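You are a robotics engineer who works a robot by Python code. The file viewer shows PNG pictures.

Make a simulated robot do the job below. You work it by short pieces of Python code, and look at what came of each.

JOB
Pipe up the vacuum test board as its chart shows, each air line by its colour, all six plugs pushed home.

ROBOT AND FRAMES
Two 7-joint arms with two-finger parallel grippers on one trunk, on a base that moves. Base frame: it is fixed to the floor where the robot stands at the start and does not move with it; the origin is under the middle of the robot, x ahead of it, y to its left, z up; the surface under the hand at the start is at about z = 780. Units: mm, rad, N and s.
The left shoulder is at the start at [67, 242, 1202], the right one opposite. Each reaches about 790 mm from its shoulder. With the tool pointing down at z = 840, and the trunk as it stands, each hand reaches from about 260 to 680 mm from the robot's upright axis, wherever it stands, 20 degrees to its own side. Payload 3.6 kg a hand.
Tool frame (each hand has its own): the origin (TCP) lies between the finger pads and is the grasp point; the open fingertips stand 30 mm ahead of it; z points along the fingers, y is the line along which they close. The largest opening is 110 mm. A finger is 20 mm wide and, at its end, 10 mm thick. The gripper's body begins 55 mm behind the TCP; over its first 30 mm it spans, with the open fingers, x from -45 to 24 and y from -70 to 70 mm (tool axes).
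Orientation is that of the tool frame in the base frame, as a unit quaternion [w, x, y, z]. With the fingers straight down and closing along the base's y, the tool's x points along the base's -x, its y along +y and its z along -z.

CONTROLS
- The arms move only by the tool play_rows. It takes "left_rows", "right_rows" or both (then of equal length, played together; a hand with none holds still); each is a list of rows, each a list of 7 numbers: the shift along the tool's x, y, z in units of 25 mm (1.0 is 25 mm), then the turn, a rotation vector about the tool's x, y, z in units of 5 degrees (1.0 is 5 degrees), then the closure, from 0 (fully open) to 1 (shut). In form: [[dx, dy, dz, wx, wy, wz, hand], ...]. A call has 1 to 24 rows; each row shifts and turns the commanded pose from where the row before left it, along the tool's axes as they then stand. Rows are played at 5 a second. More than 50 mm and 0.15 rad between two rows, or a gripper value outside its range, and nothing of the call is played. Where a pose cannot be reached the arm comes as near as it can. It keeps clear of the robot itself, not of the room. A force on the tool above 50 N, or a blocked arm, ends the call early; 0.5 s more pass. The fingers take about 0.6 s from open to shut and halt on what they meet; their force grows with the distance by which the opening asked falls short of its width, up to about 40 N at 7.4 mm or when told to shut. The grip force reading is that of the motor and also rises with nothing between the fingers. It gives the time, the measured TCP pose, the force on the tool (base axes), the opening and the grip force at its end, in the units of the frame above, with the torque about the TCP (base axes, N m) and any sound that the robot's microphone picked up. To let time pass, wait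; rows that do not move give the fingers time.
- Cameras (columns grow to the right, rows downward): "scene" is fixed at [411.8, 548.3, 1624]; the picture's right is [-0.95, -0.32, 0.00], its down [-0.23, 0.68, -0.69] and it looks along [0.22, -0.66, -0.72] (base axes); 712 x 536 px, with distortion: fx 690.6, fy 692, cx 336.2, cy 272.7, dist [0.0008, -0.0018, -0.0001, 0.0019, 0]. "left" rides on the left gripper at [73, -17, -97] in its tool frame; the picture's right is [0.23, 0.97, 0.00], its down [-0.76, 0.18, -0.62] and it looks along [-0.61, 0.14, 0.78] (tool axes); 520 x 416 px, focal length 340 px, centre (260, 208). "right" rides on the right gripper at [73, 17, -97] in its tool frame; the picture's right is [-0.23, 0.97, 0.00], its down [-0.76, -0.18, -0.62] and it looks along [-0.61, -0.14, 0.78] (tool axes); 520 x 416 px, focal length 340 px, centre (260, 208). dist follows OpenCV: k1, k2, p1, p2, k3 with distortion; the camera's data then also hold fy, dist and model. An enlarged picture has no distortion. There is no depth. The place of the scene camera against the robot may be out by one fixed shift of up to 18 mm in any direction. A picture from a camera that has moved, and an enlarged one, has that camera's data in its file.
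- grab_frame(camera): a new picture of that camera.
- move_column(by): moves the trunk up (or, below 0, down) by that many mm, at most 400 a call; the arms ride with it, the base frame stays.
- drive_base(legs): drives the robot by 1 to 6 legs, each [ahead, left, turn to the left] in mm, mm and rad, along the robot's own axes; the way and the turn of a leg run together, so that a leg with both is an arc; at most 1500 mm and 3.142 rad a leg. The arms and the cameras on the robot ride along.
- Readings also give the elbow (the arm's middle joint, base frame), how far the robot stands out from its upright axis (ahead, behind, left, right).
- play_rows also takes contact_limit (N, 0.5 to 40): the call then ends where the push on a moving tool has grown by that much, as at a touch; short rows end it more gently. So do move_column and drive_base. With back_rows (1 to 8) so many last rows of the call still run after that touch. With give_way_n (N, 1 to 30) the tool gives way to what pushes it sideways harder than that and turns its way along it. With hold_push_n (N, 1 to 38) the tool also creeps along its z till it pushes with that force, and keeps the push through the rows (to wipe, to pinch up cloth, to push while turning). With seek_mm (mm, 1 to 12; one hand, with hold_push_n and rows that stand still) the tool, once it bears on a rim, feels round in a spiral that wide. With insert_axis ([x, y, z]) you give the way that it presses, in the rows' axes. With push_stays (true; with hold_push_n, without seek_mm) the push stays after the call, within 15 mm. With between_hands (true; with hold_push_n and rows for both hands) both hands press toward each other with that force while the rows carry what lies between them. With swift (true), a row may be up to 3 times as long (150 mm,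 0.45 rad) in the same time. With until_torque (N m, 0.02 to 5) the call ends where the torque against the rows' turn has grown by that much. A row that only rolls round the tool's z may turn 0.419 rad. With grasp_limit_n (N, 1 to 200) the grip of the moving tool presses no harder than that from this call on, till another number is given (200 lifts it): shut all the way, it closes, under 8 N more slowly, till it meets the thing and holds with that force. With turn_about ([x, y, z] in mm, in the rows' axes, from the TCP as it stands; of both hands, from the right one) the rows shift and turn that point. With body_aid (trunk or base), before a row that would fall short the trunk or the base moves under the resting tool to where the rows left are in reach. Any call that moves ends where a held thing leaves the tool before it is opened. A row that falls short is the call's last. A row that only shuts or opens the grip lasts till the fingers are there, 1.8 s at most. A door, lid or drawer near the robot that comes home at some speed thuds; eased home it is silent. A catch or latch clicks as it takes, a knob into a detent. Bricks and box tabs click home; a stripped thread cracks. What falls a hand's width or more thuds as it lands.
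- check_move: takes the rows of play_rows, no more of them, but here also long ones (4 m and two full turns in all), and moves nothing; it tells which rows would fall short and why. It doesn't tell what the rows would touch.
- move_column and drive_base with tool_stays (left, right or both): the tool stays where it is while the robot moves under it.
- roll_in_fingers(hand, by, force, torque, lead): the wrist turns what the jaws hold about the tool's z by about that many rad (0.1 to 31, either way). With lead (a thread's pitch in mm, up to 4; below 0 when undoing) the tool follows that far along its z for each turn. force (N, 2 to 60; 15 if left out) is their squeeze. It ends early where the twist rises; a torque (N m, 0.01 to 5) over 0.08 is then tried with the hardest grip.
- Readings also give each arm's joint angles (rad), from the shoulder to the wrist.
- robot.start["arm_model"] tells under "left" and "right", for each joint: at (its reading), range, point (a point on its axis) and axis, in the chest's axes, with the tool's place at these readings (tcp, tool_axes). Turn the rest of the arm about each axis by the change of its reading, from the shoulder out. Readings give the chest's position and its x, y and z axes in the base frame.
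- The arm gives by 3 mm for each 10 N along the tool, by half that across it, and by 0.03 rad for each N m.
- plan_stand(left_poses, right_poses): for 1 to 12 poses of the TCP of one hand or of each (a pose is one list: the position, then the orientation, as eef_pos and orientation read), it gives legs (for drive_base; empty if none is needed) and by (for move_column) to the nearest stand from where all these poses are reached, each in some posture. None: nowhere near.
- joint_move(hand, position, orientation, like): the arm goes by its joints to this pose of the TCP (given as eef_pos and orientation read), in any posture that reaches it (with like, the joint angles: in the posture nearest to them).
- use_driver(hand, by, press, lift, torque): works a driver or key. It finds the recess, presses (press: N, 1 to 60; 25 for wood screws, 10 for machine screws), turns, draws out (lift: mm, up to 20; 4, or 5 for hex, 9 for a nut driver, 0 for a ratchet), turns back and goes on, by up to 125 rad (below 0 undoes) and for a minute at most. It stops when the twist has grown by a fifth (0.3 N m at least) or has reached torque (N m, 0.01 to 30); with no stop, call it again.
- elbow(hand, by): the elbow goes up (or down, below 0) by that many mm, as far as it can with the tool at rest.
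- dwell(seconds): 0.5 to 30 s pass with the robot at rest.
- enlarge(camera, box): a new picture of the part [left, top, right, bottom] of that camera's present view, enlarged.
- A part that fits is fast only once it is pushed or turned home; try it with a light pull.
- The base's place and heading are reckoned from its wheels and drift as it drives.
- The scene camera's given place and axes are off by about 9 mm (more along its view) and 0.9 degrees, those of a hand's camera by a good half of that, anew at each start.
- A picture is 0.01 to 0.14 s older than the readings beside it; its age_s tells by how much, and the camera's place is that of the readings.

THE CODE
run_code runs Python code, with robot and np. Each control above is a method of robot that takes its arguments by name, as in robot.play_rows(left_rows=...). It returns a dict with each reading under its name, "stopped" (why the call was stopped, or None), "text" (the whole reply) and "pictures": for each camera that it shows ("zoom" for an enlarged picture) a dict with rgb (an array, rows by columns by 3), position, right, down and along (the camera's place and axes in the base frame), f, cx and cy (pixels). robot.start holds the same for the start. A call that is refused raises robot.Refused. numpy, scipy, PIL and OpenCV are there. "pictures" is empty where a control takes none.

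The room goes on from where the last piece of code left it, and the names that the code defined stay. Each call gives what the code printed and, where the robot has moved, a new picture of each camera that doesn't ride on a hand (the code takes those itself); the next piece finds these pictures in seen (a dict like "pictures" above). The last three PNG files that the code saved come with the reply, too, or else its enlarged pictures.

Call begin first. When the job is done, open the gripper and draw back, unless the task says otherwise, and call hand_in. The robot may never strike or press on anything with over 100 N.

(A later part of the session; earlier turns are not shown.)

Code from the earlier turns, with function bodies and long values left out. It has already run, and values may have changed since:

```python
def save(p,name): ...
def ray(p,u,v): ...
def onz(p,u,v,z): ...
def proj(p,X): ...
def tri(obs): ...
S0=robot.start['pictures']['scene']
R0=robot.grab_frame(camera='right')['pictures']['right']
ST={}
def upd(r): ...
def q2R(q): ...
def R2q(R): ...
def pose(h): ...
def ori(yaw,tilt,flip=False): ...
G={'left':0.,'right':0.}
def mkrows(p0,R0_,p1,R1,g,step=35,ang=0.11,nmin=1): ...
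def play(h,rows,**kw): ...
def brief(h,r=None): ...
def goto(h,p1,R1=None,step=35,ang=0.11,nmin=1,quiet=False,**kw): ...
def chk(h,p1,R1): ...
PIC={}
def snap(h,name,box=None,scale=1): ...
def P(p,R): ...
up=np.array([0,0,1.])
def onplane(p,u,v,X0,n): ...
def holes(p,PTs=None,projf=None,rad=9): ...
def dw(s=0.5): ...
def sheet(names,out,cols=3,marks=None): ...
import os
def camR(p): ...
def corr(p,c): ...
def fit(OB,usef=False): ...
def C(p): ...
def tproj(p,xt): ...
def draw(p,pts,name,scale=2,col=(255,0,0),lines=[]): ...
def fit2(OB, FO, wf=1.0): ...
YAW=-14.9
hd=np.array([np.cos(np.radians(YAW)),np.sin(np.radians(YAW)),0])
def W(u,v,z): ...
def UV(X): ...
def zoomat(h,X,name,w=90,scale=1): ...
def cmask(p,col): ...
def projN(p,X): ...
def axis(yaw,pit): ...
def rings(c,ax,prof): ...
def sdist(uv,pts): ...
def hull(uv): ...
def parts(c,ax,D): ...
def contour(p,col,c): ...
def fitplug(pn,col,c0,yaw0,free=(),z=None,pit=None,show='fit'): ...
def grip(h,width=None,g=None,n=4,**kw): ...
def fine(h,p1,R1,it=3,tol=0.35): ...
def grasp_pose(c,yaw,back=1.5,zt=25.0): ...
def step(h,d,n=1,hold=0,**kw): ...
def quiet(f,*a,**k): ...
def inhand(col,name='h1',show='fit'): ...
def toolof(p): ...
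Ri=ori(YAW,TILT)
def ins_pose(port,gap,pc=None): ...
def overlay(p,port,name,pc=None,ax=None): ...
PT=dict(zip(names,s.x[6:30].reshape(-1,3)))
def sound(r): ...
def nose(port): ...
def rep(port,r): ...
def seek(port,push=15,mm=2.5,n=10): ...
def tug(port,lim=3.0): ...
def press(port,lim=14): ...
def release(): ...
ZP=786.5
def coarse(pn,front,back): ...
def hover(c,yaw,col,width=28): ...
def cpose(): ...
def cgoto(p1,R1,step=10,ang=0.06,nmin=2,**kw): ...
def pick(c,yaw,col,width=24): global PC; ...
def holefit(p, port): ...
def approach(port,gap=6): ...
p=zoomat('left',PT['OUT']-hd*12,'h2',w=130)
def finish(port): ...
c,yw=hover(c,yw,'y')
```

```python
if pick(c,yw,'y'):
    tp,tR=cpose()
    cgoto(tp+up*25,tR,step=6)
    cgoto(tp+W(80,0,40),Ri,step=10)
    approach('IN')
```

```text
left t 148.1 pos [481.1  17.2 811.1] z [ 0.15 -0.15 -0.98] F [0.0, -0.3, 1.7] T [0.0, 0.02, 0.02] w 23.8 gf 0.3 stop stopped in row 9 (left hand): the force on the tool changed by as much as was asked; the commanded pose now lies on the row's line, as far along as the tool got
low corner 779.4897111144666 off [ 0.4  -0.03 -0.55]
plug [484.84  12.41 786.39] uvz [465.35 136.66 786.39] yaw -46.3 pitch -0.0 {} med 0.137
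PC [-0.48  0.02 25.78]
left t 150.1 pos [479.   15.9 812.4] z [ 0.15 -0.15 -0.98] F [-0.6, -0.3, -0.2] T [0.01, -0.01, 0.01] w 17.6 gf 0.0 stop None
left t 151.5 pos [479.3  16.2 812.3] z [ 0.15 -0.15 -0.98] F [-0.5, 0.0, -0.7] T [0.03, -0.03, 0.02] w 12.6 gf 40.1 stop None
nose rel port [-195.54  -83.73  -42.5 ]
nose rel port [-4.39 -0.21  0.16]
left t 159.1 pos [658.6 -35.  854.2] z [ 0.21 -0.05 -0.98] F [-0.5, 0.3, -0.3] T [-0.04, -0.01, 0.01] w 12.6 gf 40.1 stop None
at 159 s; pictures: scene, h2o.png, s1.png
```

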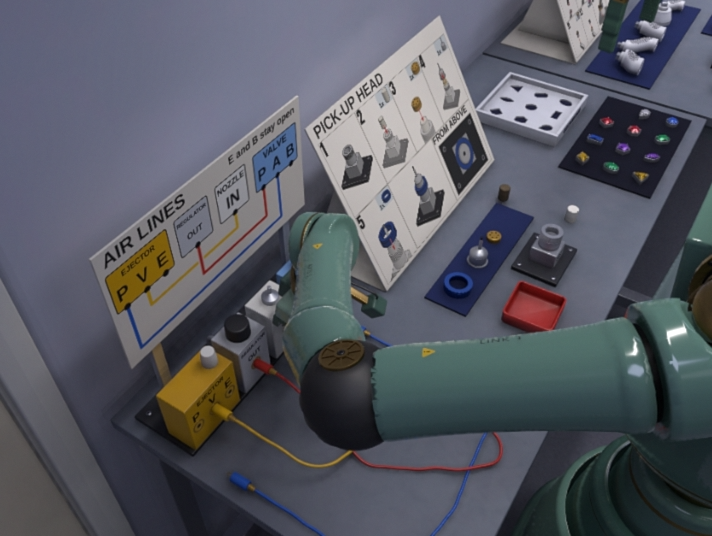

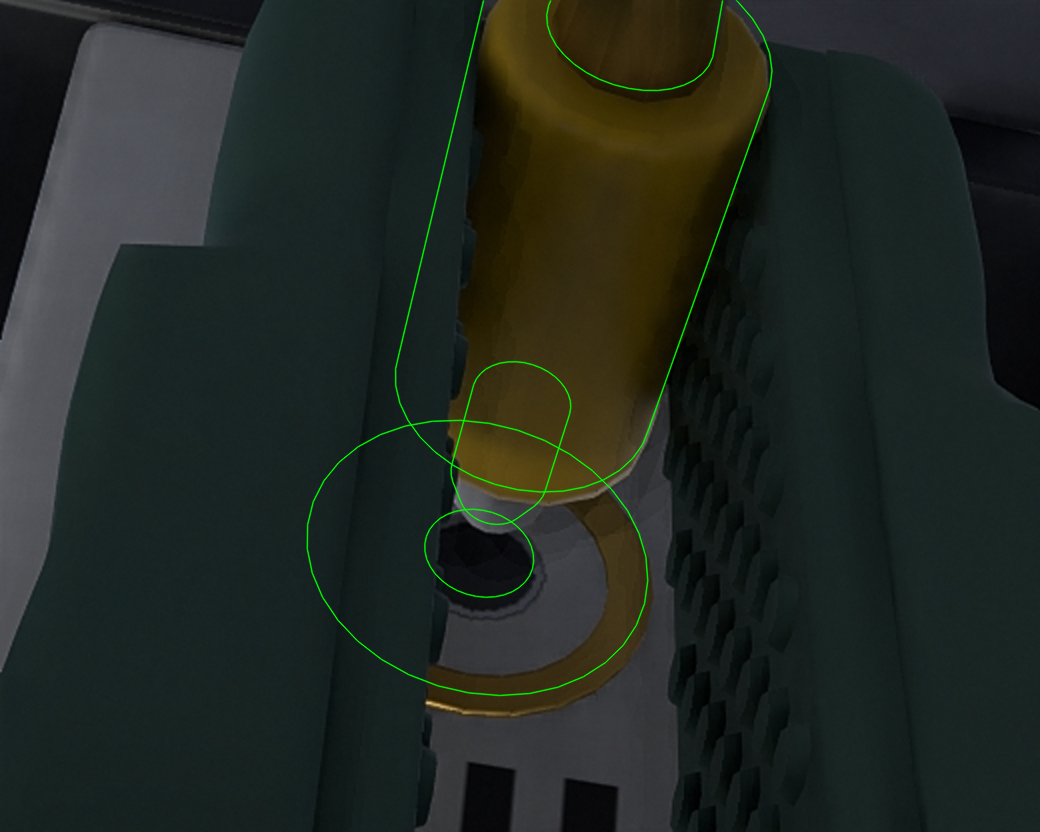

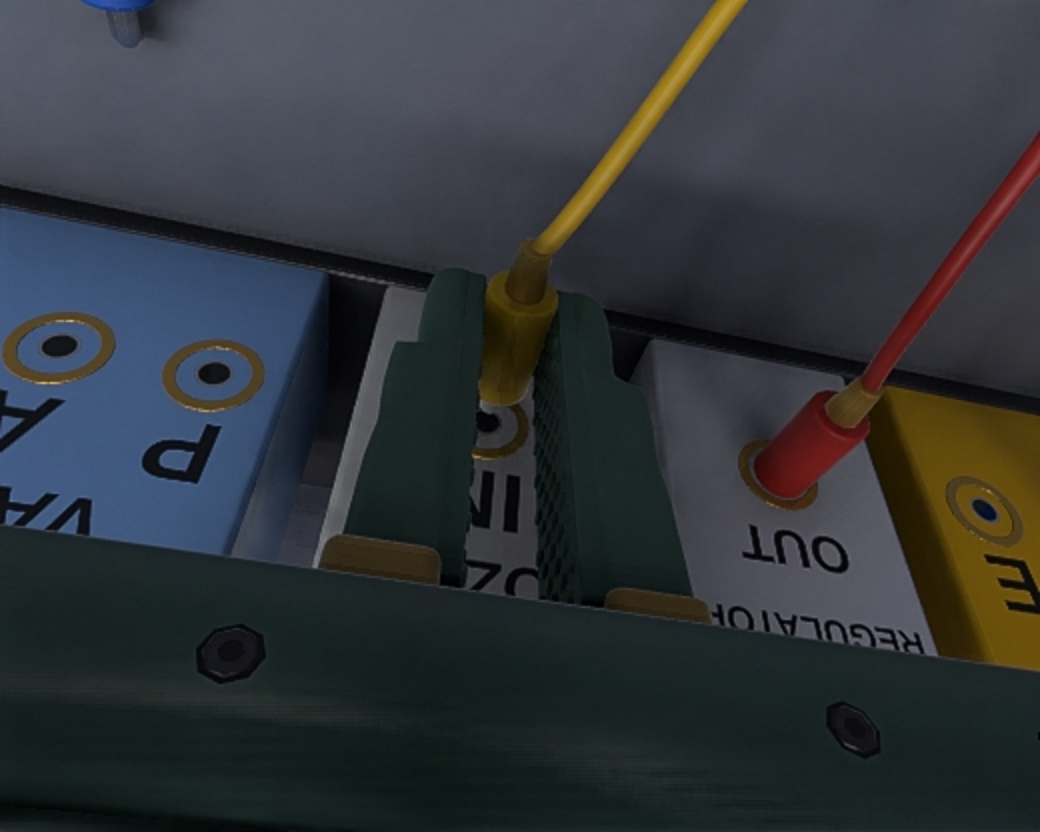

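```python
step('left',W(2.0,0.2,0.4),n=2);dw();print(nose('IN'))
r=seek('IN');brief('left')
ok=any('snap' in s for s in sound(r))
if ok and finish('IN'):
    G['left']=0.0
    goto('left',W(540,110,960),ori(YAW,-8));dw()
snap('left','s2',scale=2)
```

```text
[-3.65 -0.19  2.12]
['clock: 164.0', 'left_eef_pos: [674.1, -39.6, 855.4]', 'left_wrist_force: [-3.6, 1.9, 1.1]', 'left_mean force: [-5.97, 1.6, 1.43]', 'left_ft_torque: [0.0, 0.01, 0.05]', 'left_gripper_width: 12.6', 'left_grip_force: 39.8', 'the left tool went since the first touch: [7.7, -2.2, 1.3]', 'heard: snap', 'stopped in row 10 (left hand): it sank and bears again, or is held from two sides; the commanded pose is now the measured one']
nose [ 9.26 -0.16 -0.15] F [-3.97  0.91  1.1 ] T [-0.    0.01  0.05] w 12.6 ['heard: snap'] stopped in row 10 (left hand): it sank and bears again, or is held fro
left t 164.0 pos [674.1 -39.6 855.4] z [ 0.15 -0.04 -0.99] F [-3.6, 1.9, 1.1] T [0.0, 0.01, 0.05] w 12.6 gf 39.8 stop stopped in row 10 (left hand): it sank and bears again, or is held from two sides; the commanded pose is now the measured one
nose [ 8.56 -1.04  0.22] F [ 3.01 -1.58  0.9 ] T [-0.02 -0.12  0.04] w 12.6 [] stopped in row 12 (left hand): the force on the tool changed by as muc
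nose [ 8.38 -0.3  -0.08] F [-12.24   0.88   2.3 ] T [-0.    0.16  0.03] w 12.6 [] 
left t 171.6 pos [673.8 -39.2 855.3] z [ 0.15 -0.04 -0.99] F [-1.0, -0.7, 0.8] T [-0.04, -0.02, -0.02] w 20.4 gf 0.1 stop None
left t 173.8 pos [672.2 -39.  898.6] z [ 0.15 -0.04 -0.99] F [0.5, 0.5, 0.3] T [-0.01, -0.01, 0.02] w 20.4 gf 0.1 stop None
   err [ 5.02 -1.75 -1.17] [0. 0. 0.]
left t 175.0 pos [548.  -31.4 960.6] z [-0.12  0.03 -0.99] F [-0.5, 0.1, 0.1] T [0.01, 0.0, 0.01] w 109.7 gf 0.0 stop None
   err [-2.13  1.15  0.6 ] [-0.09 -0.71  0.16]
at 175 s; pictures: scene, s2.png
```

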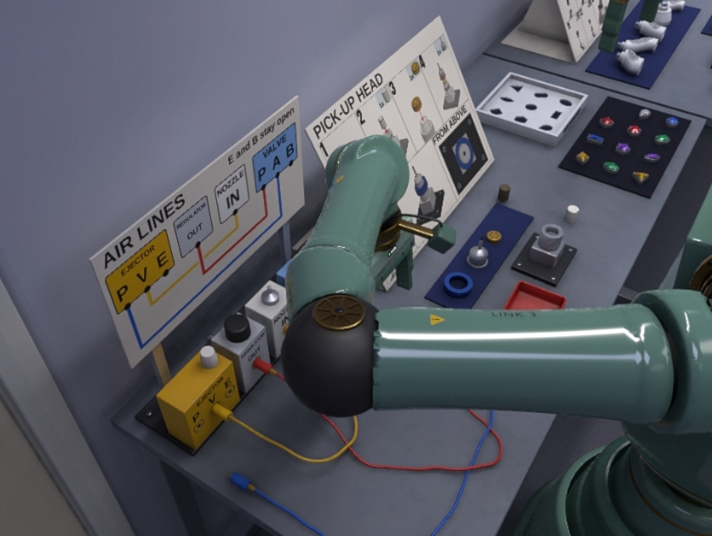

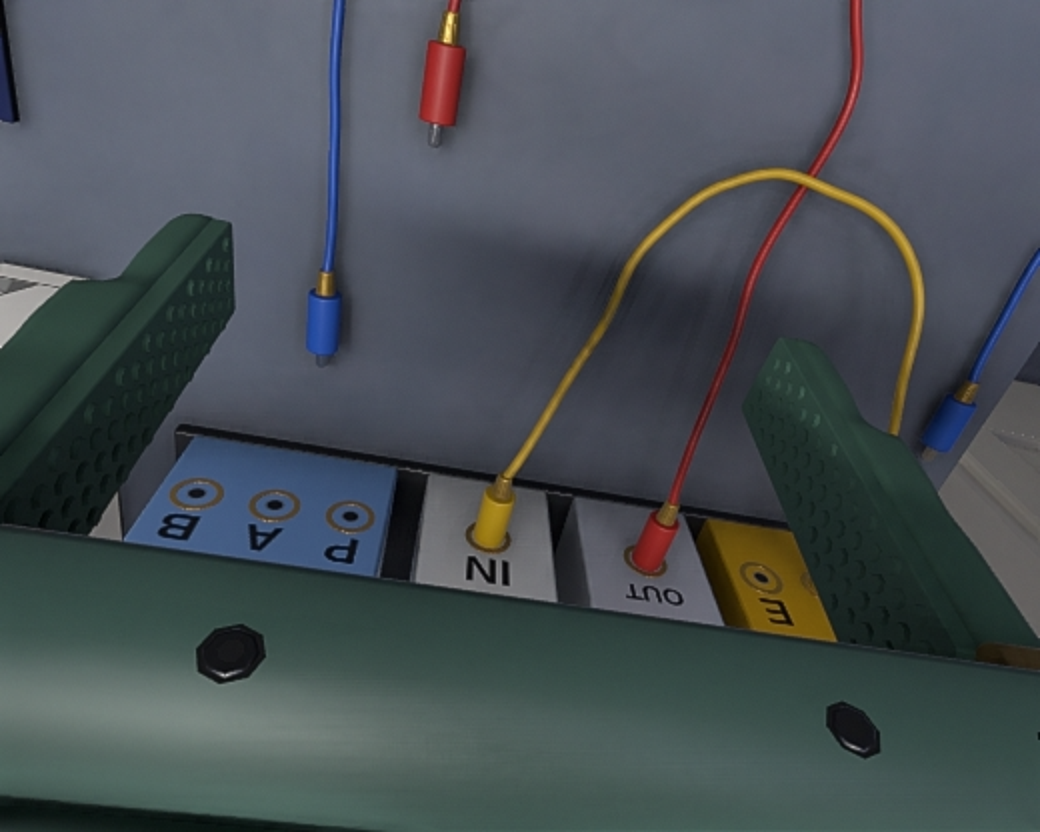

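```python
print(UV(onz(S0,388,289,780)),UV(onz(S0,494,160,780)))
print(UV(onz(C(PIC['c2']),60,130,780)),UV(onz(C(PIC['s2']),46,140,780)))
X,e=tri([(S0,306,127),(R0,241,299)]);print(UV(X),e)
X,e=tri([(S0,388,289),(R0,248,120)]);print(UV(X),e)
def release():
    for i in range(4):
        dw();f=UV(np.array(ST['left_mean force']))[0]
        if abs(f)<2:break
        step('left',hd*np.clip(f*0.33,-4,4),n=2)
    print('unloaded',f)
    grip('left',21,n=5)
    p,R=pose('left')
    r=goto('left',p-R[:,2]*45-hd*2,R,step=9,contact_limit=8)
c,yw=coarse('s2',(321,361),(327,273))
```

```text
[616.4 -54.3 780. ] [ 619.94 -473.66  780.  ]
[722.5  -44.59 780.  ] [614.54 -49.1  780.  ]
[ 769.25  -48.71 1042.29] [0.09, 0.09]
[613.11 -47.33 788.68] [0.37, 0.37]
coarse [609.06  47.64 786.5 ] -13.921861087247507
at 175 s; pictures: none, as the robot has not moved
```

```python
c,yw=hover(c,yw,'b')
```

```text
every row is in reach
left t 178.0 pos [ 595.1 -110.7  839. ] z [ 0.2  -0.05 -0.98] F [0.0, 0.3, 0.5] T [-0.01, 0.01, 0.01] w 28.2 gf 0.1 stop None
   err [ 0.67 -1.72 -1.46] [0.17 0.08 0.32]
plug [ 603.4  -111.42  786.5 ] uvz [611.76  47.48 786.5 ] yaw -13.2 pitch 0.0 {} med 0.119
at 178 s; pictures: scene, fit.png, s1.png
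```

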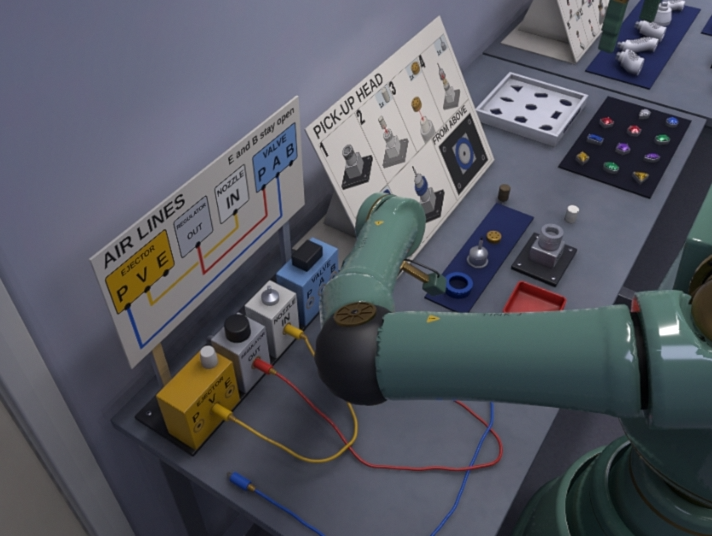

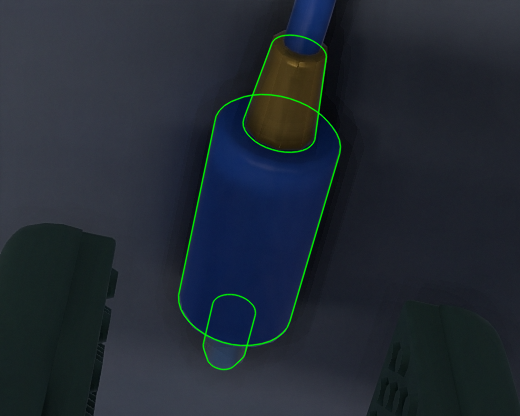

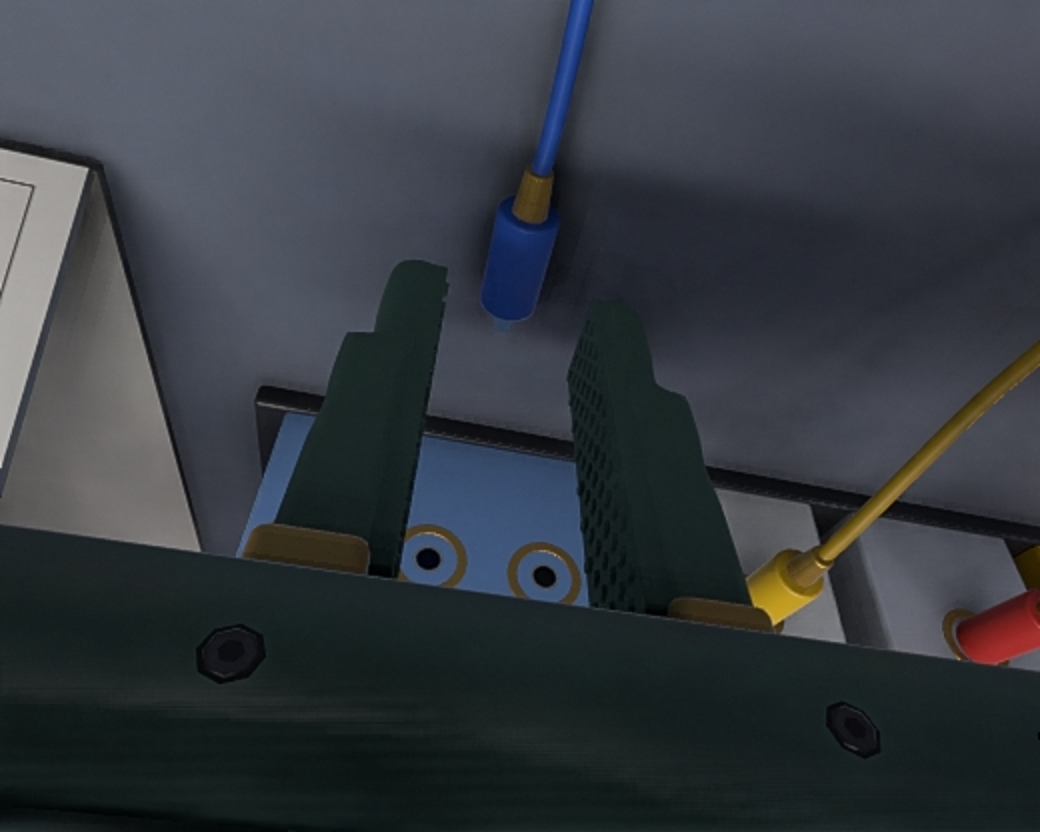

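```python
if pick(c,yw,'b'):
    tp,tR=cpose()
    cgoto(tp+up*30,tR,step=6)
    approach('VA')
```

```text
left t 181.8 pos [ 596.4 -109.7  810.9] z [ 0.2  -0.05 -0.98] F [-0.6, 0.9, 1.6] T [-0.01, 0.03, 0.02] w 23.9 gf 0.0 stop stopped in row 9 (left hand): the force on the tool changed by as much as was asked; the commanded pose now lies on the row's line, as far along as the tool got
low corner 780.1042946053187 off [-0.26 -1.57 -1.03]
plug [ 602.31 -112.55  787.  ] uvz [611.    46.11 787.  ] yaw -13.5 pitch -0.0 {} med 0.452
PC [-0.06  0.39 25.55]
left t 184.0 pos [ 596.7 -110.4  812.3] z [ 0.2  -0.06 -0.98] F [0.7, 0.0, -0.2] T [0.0, -0.03, -0.01] w 18.1 gf 0.0 stop None
left t 185.4 pos [ 596.2 -110.2  812.4] z [ 0.2  -0.06 -0.98] F [-0.4, 0.8, -1.0] T [0.02, 0.0, 0.0] w 12.3 gf 40.0 stop None
nose rel port [ -45.76 -160.54  -41.37]
nose rel port [-8.07  0.89 -0.22]
left t 189.7 pos [ 634.2 -124.5  853.4] z [ 0.2  -0.05 -0.98] F [1.3, 0.1, -0.1] T [-0.03, -0.04, -0.02] w 12.3 gf 39.7 stop None
at 190 s; pictures: scene, h2o.png, s1.png
```

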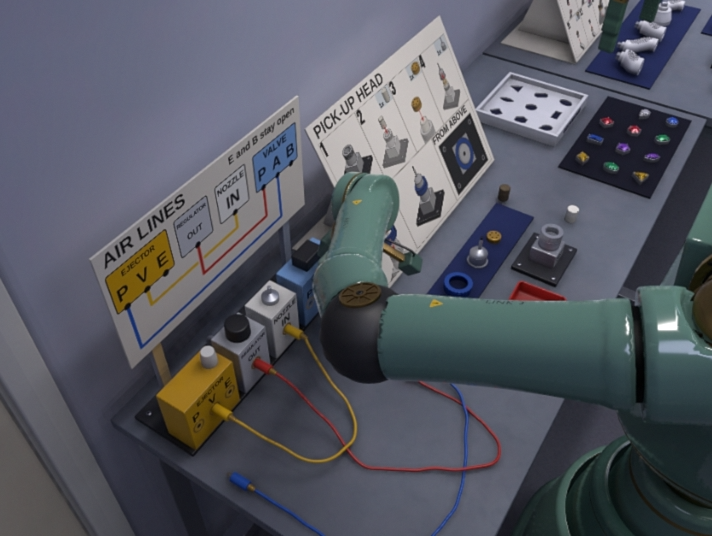

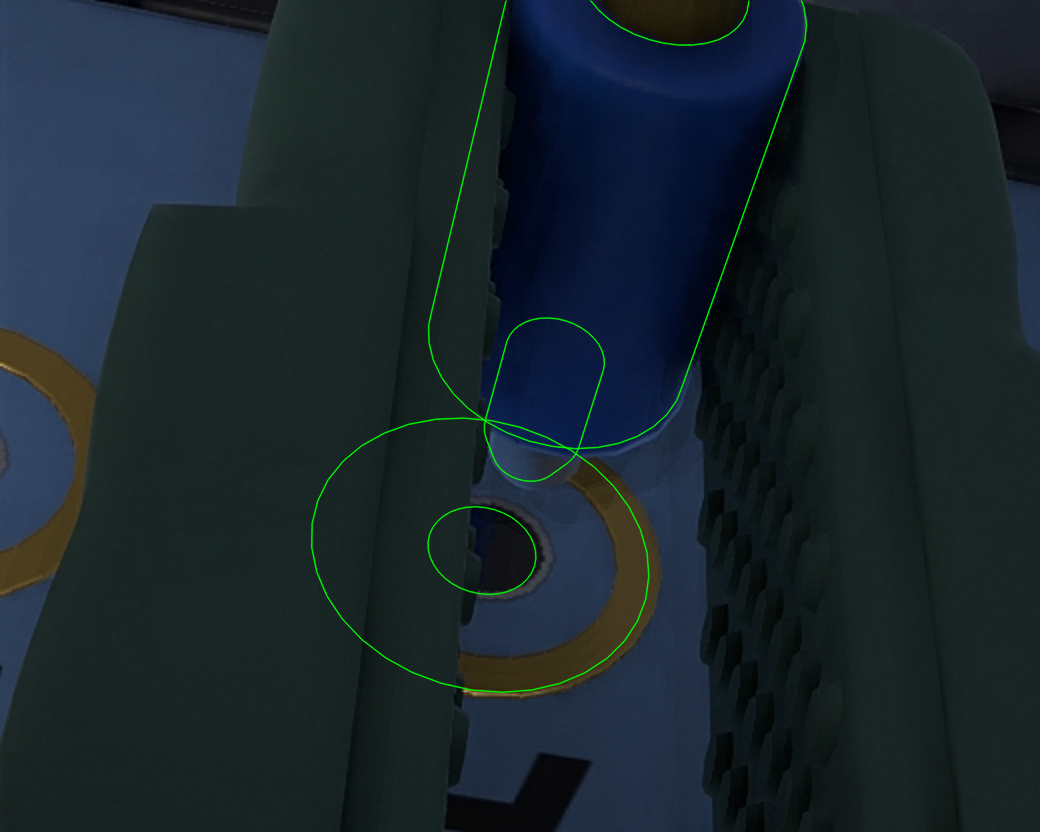

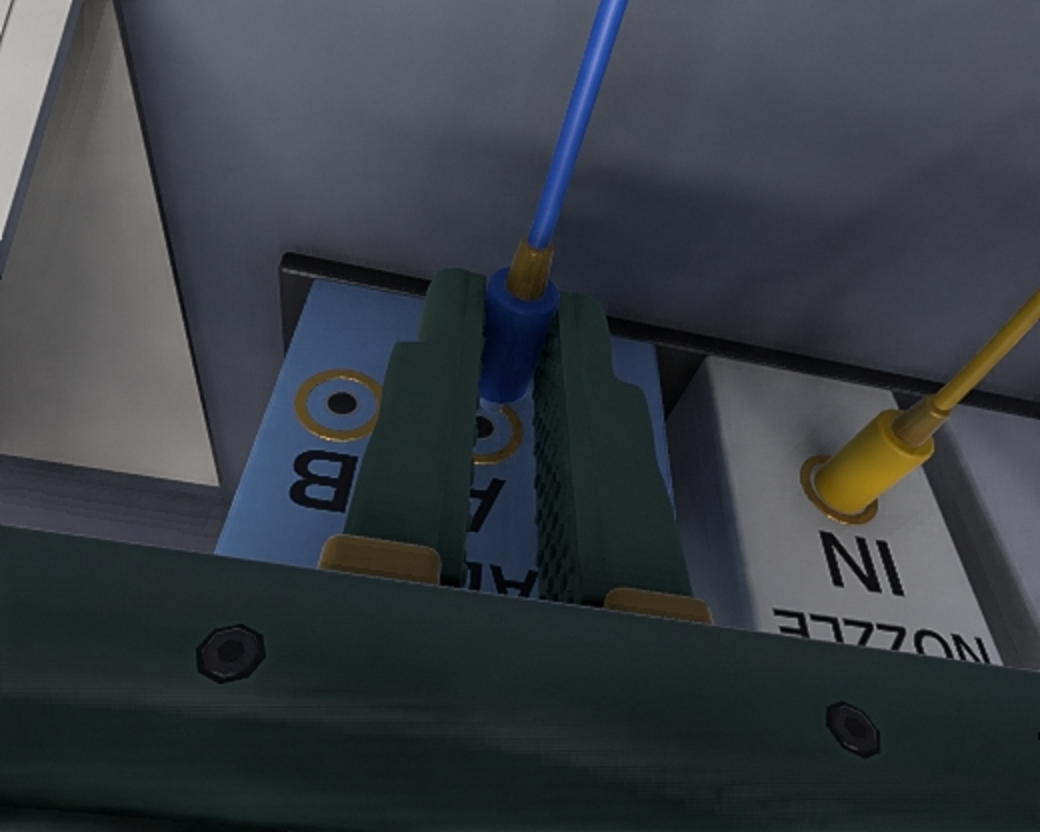

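```python
def finish(port):
    f=UV(np.array(ST['left_wrist_force']))[0]
    r=step('left',-hd*4.5,n=12,contact_limit=float(3.5+max(0,-f)));rep(port,r)
    r=press(port)
    if nose(port)[0]<7.5: print('not deep');return False
    release();return True
step('left',W(5.0,-0.6,0.0),n=4);dw();print(nose('VA'))
r=seek('VA');brief('left')
ok=any('snap' in s for s in sound(r))
if ok and finish('VA'):
    goto('left',W(600,70,930),ori(YAW,5))
    G['left']=0.0
    goto('left',W(530,110,960),ori(YAW,-8));dw()
snap('left','s2',scale=2)
```

```text
[-2.76 -0.44  0.16]
['clock: 195.1', 'left_eef_pos: [651.7, -130.5, 854.6]', 'left_wrist_force: [-3.1, 1.6, -0.1]', 'left_mean force: [-6.02, 1.69, -0.35]', 'left_ft_torque: [0.04, 0.07, 0.04]', 'left_gripper_width: 12.3', 'left_grip_force: 40.2', 'the left tool went since the first touch: [7.8, -2.0, 1.5]', 'heard: snap', 'stopped in row 10 (left hand): it sank and bears again, or is held from two sides; the commanded pose is now the measured one']
nose [10.14 -0.3  -0.62] F [-3.41  0.75 -0.1 ] T [0.02 0.08 0.04] w 12.3 ['heard: snap'] stopped in row 10 (left hand): it sank and bears again, or is held fro
left t 195.1 pos [ 651.7 -130.5  854.6] z [ 0.14 -0.03 -0.99] F [-3.1, 1.6, -0.1] T [0.04, 0.07, 0.04] w 12.3 gf 40.2 stop stopped in row 10 (left hand): it sank and bears again, or is held from two sides; the commanded pose is now the measured one
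nose [11.17 -0.65 -1.33] F [ 3.84 -0.43 -0.7 ] T [-0.   -0.07 -0.01] w 12.3 [] stopped in row 11 (left hand): the force on the tool changed by as muc
nose [11.63 -0.84 -0.85] F [-12.01   1.98   4.  ] T [0.04 0.16 0.07] w 12.3 [] 
unloaded -1.5018932826802875
left t 204.2 pos [ 652.  -130.8  854.1] z [ 0.13 -0.03 -0.99] F [0.2, -0.7, 0.3] T [-0.01, 0.01, -0.01] w 20.4 gf 0.0 stop None
left t 206.4 pos [ 642.7 -127.9  898.7] z [ 0.14 -0.03 -0.99] F [-0.6, 1.3, -0.2] T [0.02, -0.01, -0.02] w 20.4 gf 0.0 stop None
   err [-1.31  0.96  0.03] [-0.02 -0.11  0.11]
left t 207.3 pos [598.4 -86.9 929.3] z [ 0.09 -0.03 -1.  ] F [0.5, 0.2, -0.4] T [0.0, 0.0, 0.02] w 20.4 gf 0.1 stop None
   err [ 0.58 -0.27 -0.7 ] [-0.33 -0.51 -0.07]
left t 208.4 pos [540.6 -31.2 960.5] z [-0.14  0.03 -0.99] F [-0.3, -0.7, 0.2] T [0.0, -0.03, -0.03] w 109.9 gf 0.1 stop None
   err [ 0.14 -1.22  0.5 ] [-0.1   0.22 -0.07]
at 209 s; pictures: scene, s2.png
```

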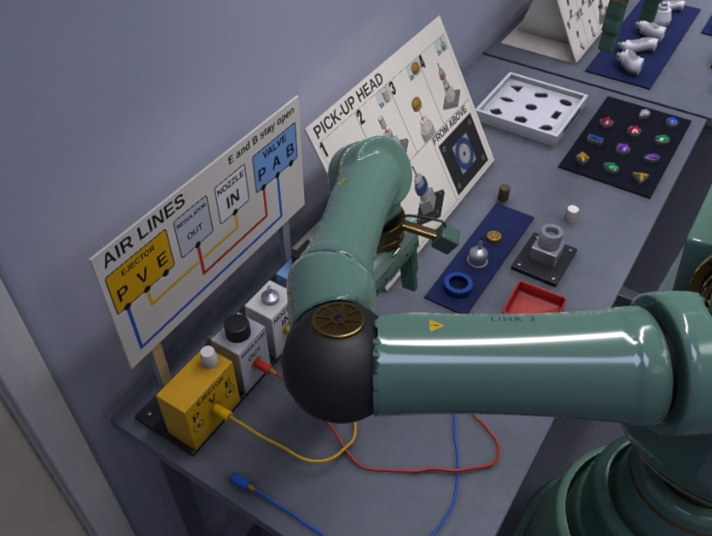

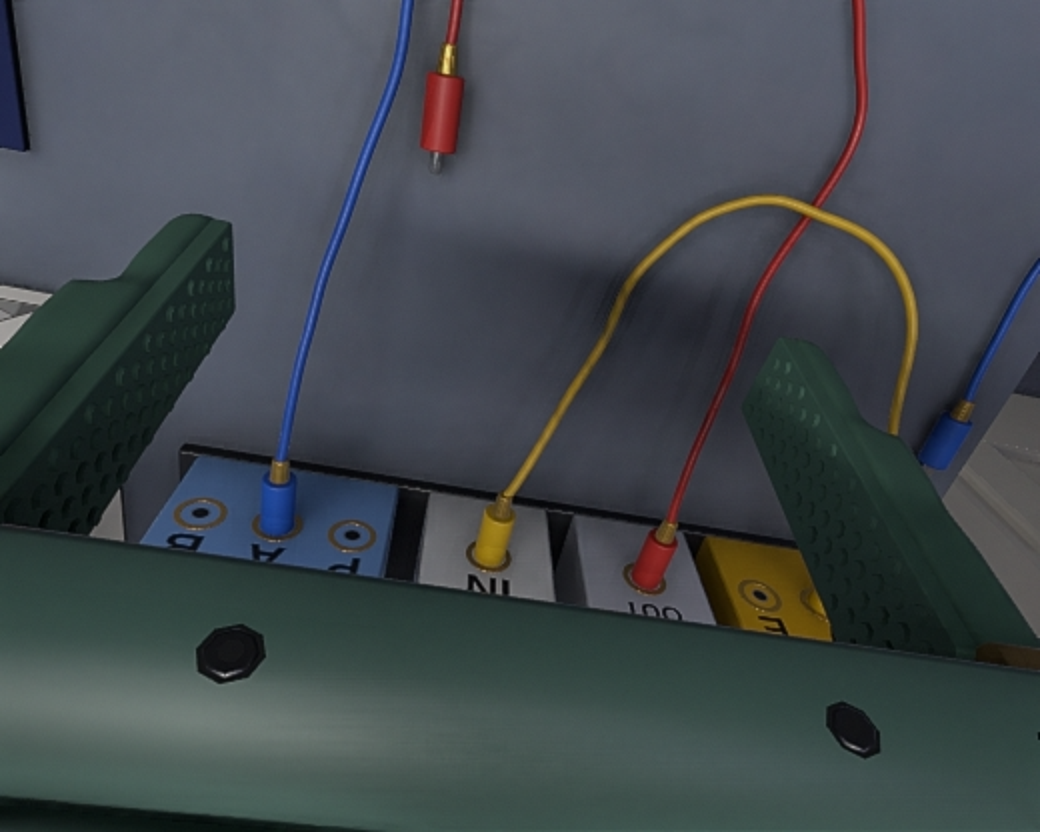

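```python
c,yw=coarse('s2',(436,168),(450,45))
c,yw=hover(c,yw,'r',width=22)
q=C(PIC['s1']);pg,Rg=grasp_pose(c,yw,zt=24.5)
L=[]
for sg in(-1,1):
    cs=[pg+Rg@[x,sg*y,30] for x,y in[(10,11),(10,21),(-10,21),(-10,11),(10,11)]]
    L.append([proj(q,np.r_[X[:2],783]) for X in cs])
draw(PIC['s1'],[],'s1',lines=L)
```

```text
coarse [507.39  81.62 786.5 ] -12.314533698967283
every row is in reach
left t 211.1 pos [504.5 -48.8 840.9] z [ 0.2  -0.04 -0.98] F [-0.4, -0.1, -0.1] T [-0.03, -0.02, 0.0] w 21.9 gf 0.0 stop None
   err [-0.37  1.38  0.44] [ 0.05 -0.01 -0.26]
plug [513.5  -51.87 786.5 ] uvz [509.57  81.91 786.5 ] yaw -12.5 pitch 0.0 {} med 0.127
at 212 s; pictures: scene, fit.png, s1.png
```

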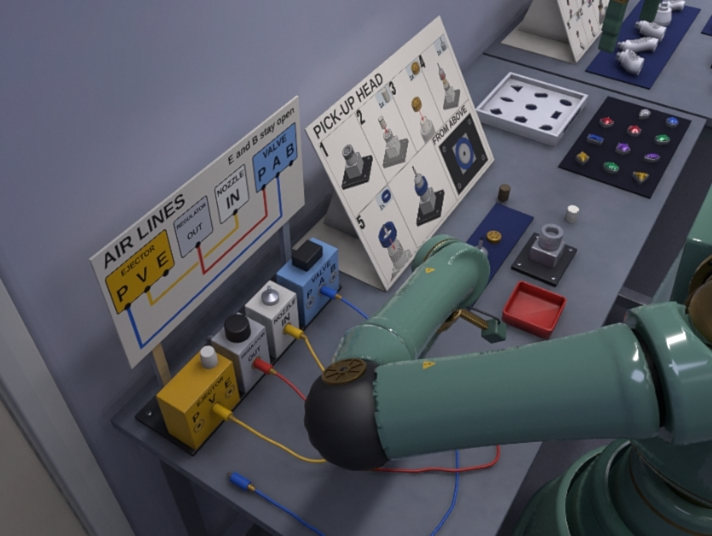

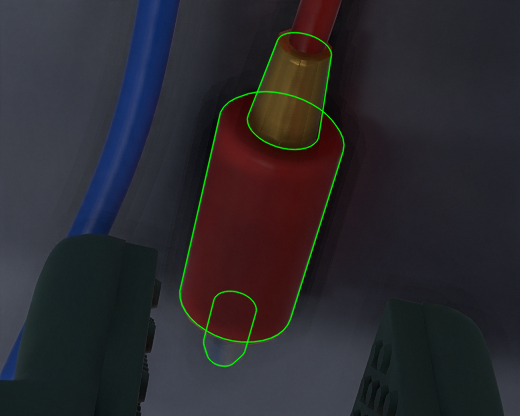

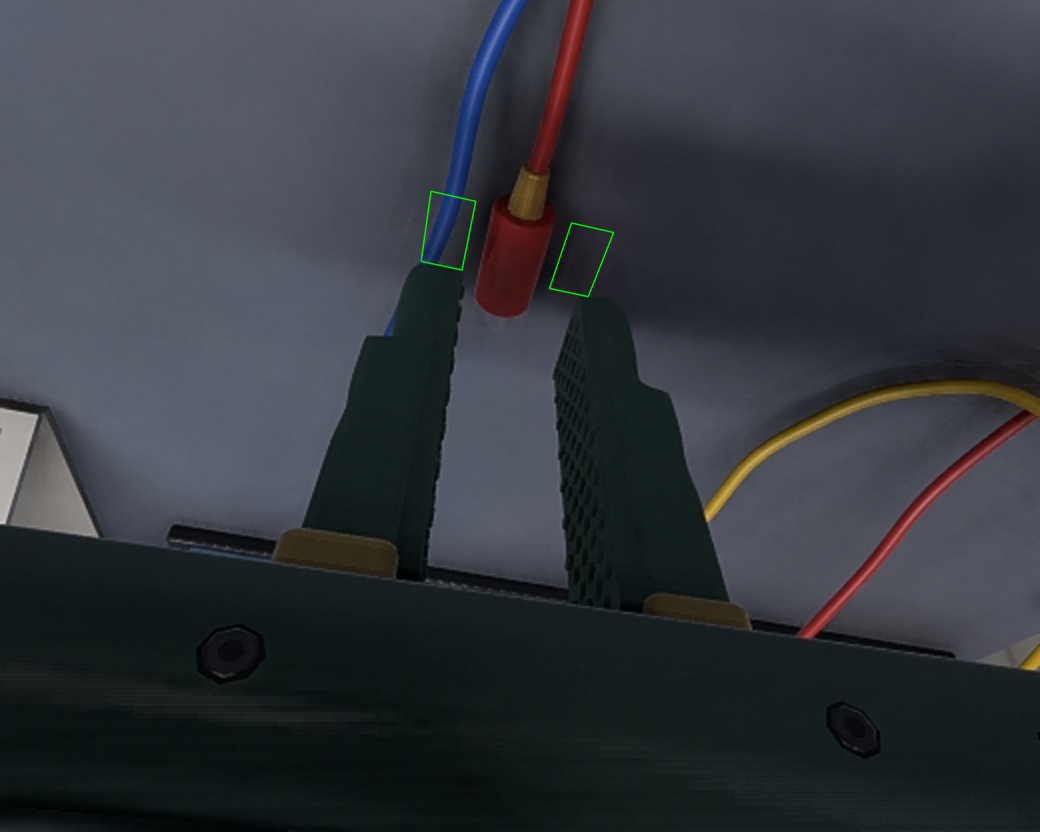

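```python
ax=axis(yw,0);sd_=np.cross(up,ax)
def rel(X): return np.array([(X-c)@ax,(X-c)@sd_,X[2]])
h1=[(515,0),(490,50),(472,100),(462,160),(450,210),(432,260),(390,330)]
h2=[(407,0),(400,60),(380,115),(360,180),(338,235),(320,290),(302,360),(290,420),(282,462)]
for z in(783,790):
    print(z,[rel(onz(C(PIC['s1']),u/2,v/2,z))[:2].round(0).tolist() for u,v in h1])
    print(z,[rel(onz(C(PIC['s2']),u/2,v/2,z))[:2].round(0).tolist() for u,v in h2])
```

```text
783 [[-51.0, -11.0], [-42.0, -14.0], [-32.0, -15.0], [-19.0, -15.0], [-6.0, -16.0], [9.0, -18.0], [35.0, -26.0]]
783 [[-35.0, -17.0], [-16.0, -18.0], [4.0, -23.0], [29.0, -29.0], [52.0, -36.0], [77.0, -43.0], [111.0, -49.0], [143.0, -54.0], [168.0, -58.0]]
790 [[-54.0, -11.0], [-45.0, -14.0], [-35.0, -15.0], [-23.0, -15.0], [-11.0, -16.0], [3.0, -18.0], [28.0, -26.0]]
790 [[-35.0, -16.0], [-16.0, -17.0], [3.0, -22.0], [27.0, -28.0], [50.0, -35.0], [74.0, -41.0], [107.0, -48.0], [139.0, -52.0], [163.0, -56.0]]
at 212 s; pictures: none, as the robot has not moved
```

```python
pg,Rg=grasp_pose(c,yw,zt=24.5)
G['left']=1-20/110
cgoto(pg+ax*40+sd_*3+up*28,Rg,step=12)
cgoto(pg+ax*40+sd_*3+up*8,Rg,step=6)
r=step('left',[0,0,-12],n=12,contact_limit=3);brief('left')
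tp,tR=cpose();print('low',(tp+tR@[10,0,30])[2])
step('left',[0,0,1.2]);dw()
snap('left','s0',scale=2)
for w in (30,40,50,60,70,76): quiet(grip,'left',w,n=2)
brief('left')
grip('left',20,n=4)
snap('left','s1',scale=2)
```

```text
left t 216.9 pos [545.9 -56.  811.7] z [ 0.2  -0.04 -0.98] F [-0.1, 0.6, 1.6] T [0.03, 0.06, 0.04] w 20.0 gf 0.0 stop stopped in row 12 (left hand): the force on the tool changed by as much as was asked; the commanded pose now lies on the row's line, as far along as the tool got
low 779.3021128239309
left t 223.0 pos [546.3 -54.8 813. ] z [ 0.21 -0.05 -0.98] F [-0.1, 0.5, 0.4] T [0.03, 0.0, 0.01] w 76.1 gf 0.1 stop None
left t 224.4 pos [546.1 -55.8 812.4] z [ 0.21 -0.04 -0.98] F [-1.1, 0.0, -0.7] T [0.01, 0.03, 0.01] w 20.1 gf 0.1 stop None
at 224 s; pictures: scene, s0.png, s1.png
```

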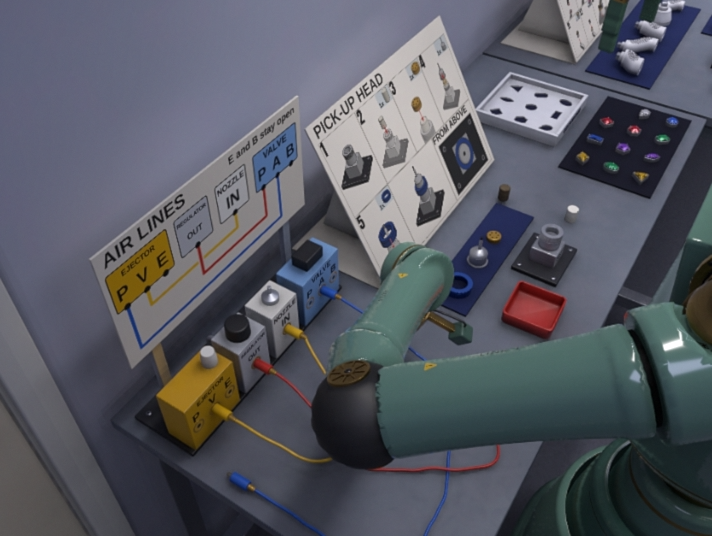

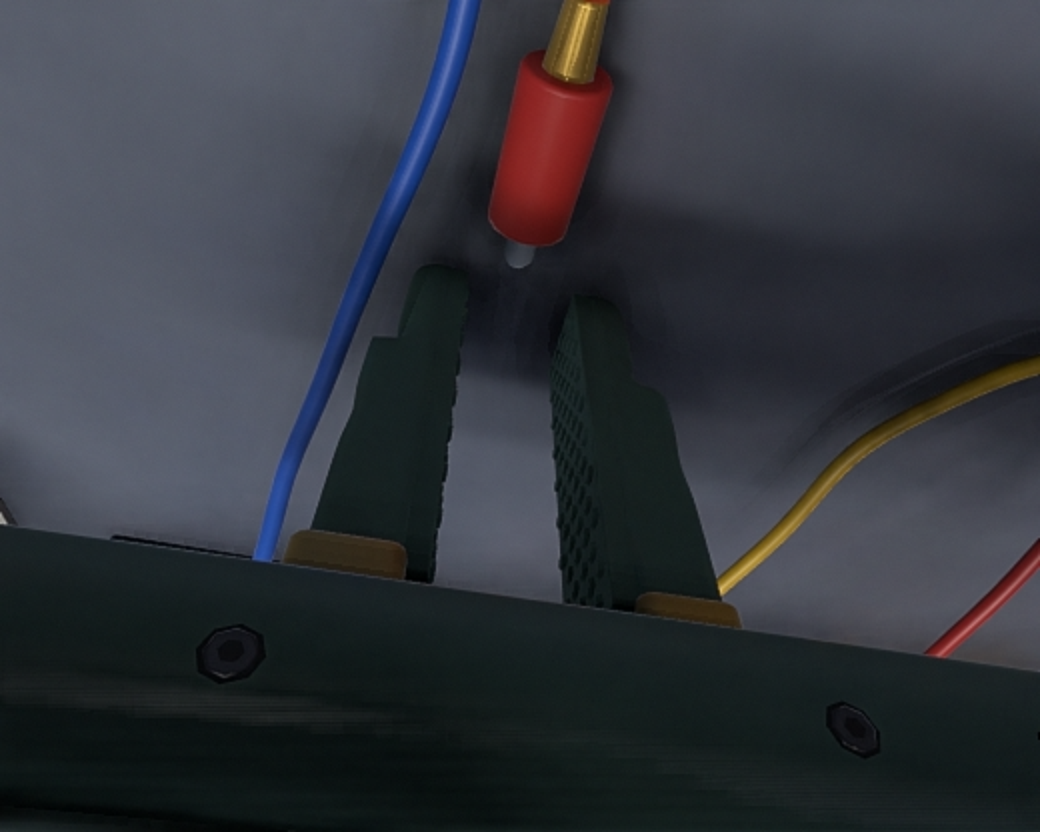

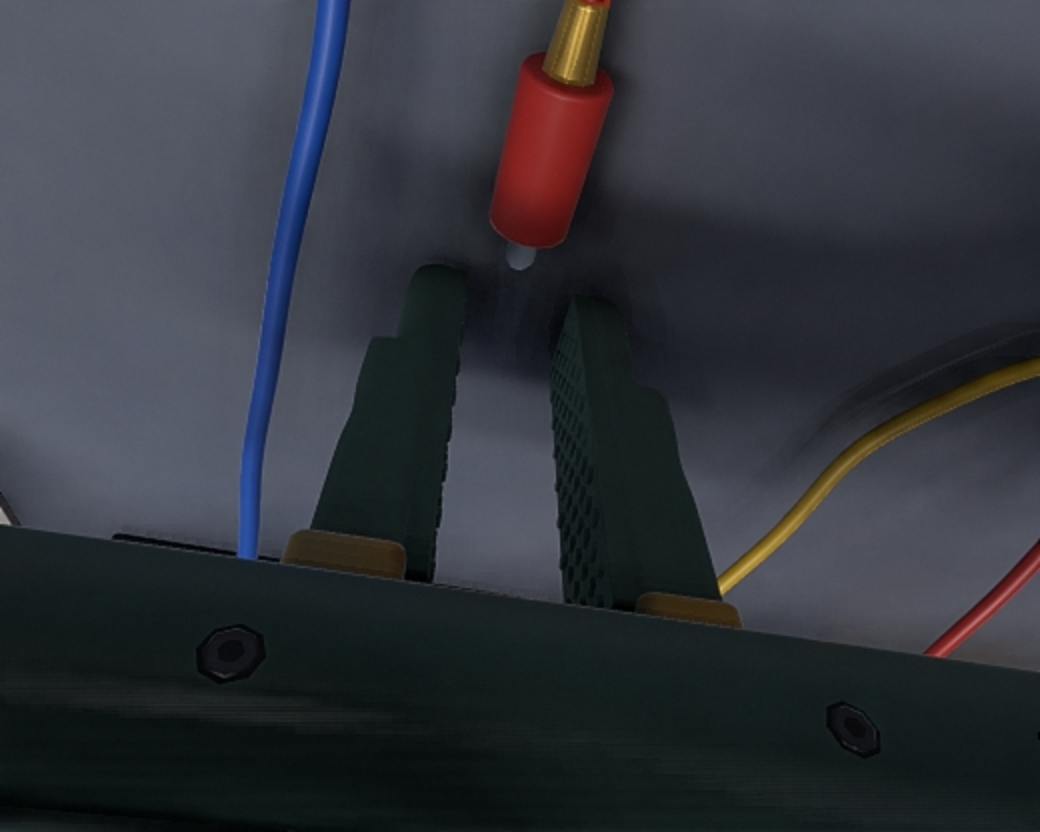

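```python
G['left']=1-26/110
step('left',[0,0,28],n=4)
cgoto(pg+up*30,Rg,step=12);dw()
zoomat('left',c,'a1',w=130);c,yw,_,_=fitplug(['a1'],'r',c,yw,z=ZP,pit=0,show=None);os.remove('a1.png')
if pick(c,yw,'r'):
    tp,tR=cpose()
    cgoto(tp+up*40,tR,step=6)
    approach('VP')
```

```text
plug [511.72 -52.97 786.5 ] uvz [508.14  80.39 786.5 ] yaw -12.3 pitch -0.0 {} med 0.109
left t 230.8 pos [504.7 -49.  811.5] z [ 0.2  -0.05 -0.98] F [0.1, -0.9, 1.7] T [-0.02, 0.0, 0.01] w 23.7 gf 0.1 stop stopped in row 9 (left hand): the force on the tool changed by as much as was asked; the commanded pose now lies on the row's line, as far along as the tool got
low corner 779.5399012061195 off [ 0.13 -0.03 -0.53]
plug [510.61 -52.93 786.37] uvz [507.05  80.14 786.37] yaw -12.4 pitch -0.0 {} med 0.187
PC [-1.01  0.25 25.25]
left t 232.9 pos [506.1 -51.  812.7] z [ 0.2  -0.05 -0.98] F [-0.4, -0.4, 0.1] T [0.02, 0.01, 0.0] w 18.1 gf 0.2 stop None
left t 234.3 pos [506.1 -50.3 812.5] z [ 0.2  -0.05 -0.98] F [0.4, 0.3, 0.9] T [0.01, 0.01, 0.0] w 12.1 gf 40.5 stop None
nose rel port [-148.74 -126.51  -41.53]
nose rel port [-5.8  -0.65 -0.18]
left t 240.7 pos [642.3 -94.8 854.4] z [ 0.2  -0.05 -0.98] F [0.2, -0.2, -0.1] T [-0.01, -0.01, 0.0] w 12.1 gf 39.7 stop None
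at 241 s; pictures: scene, h2o.png, s1.png
```

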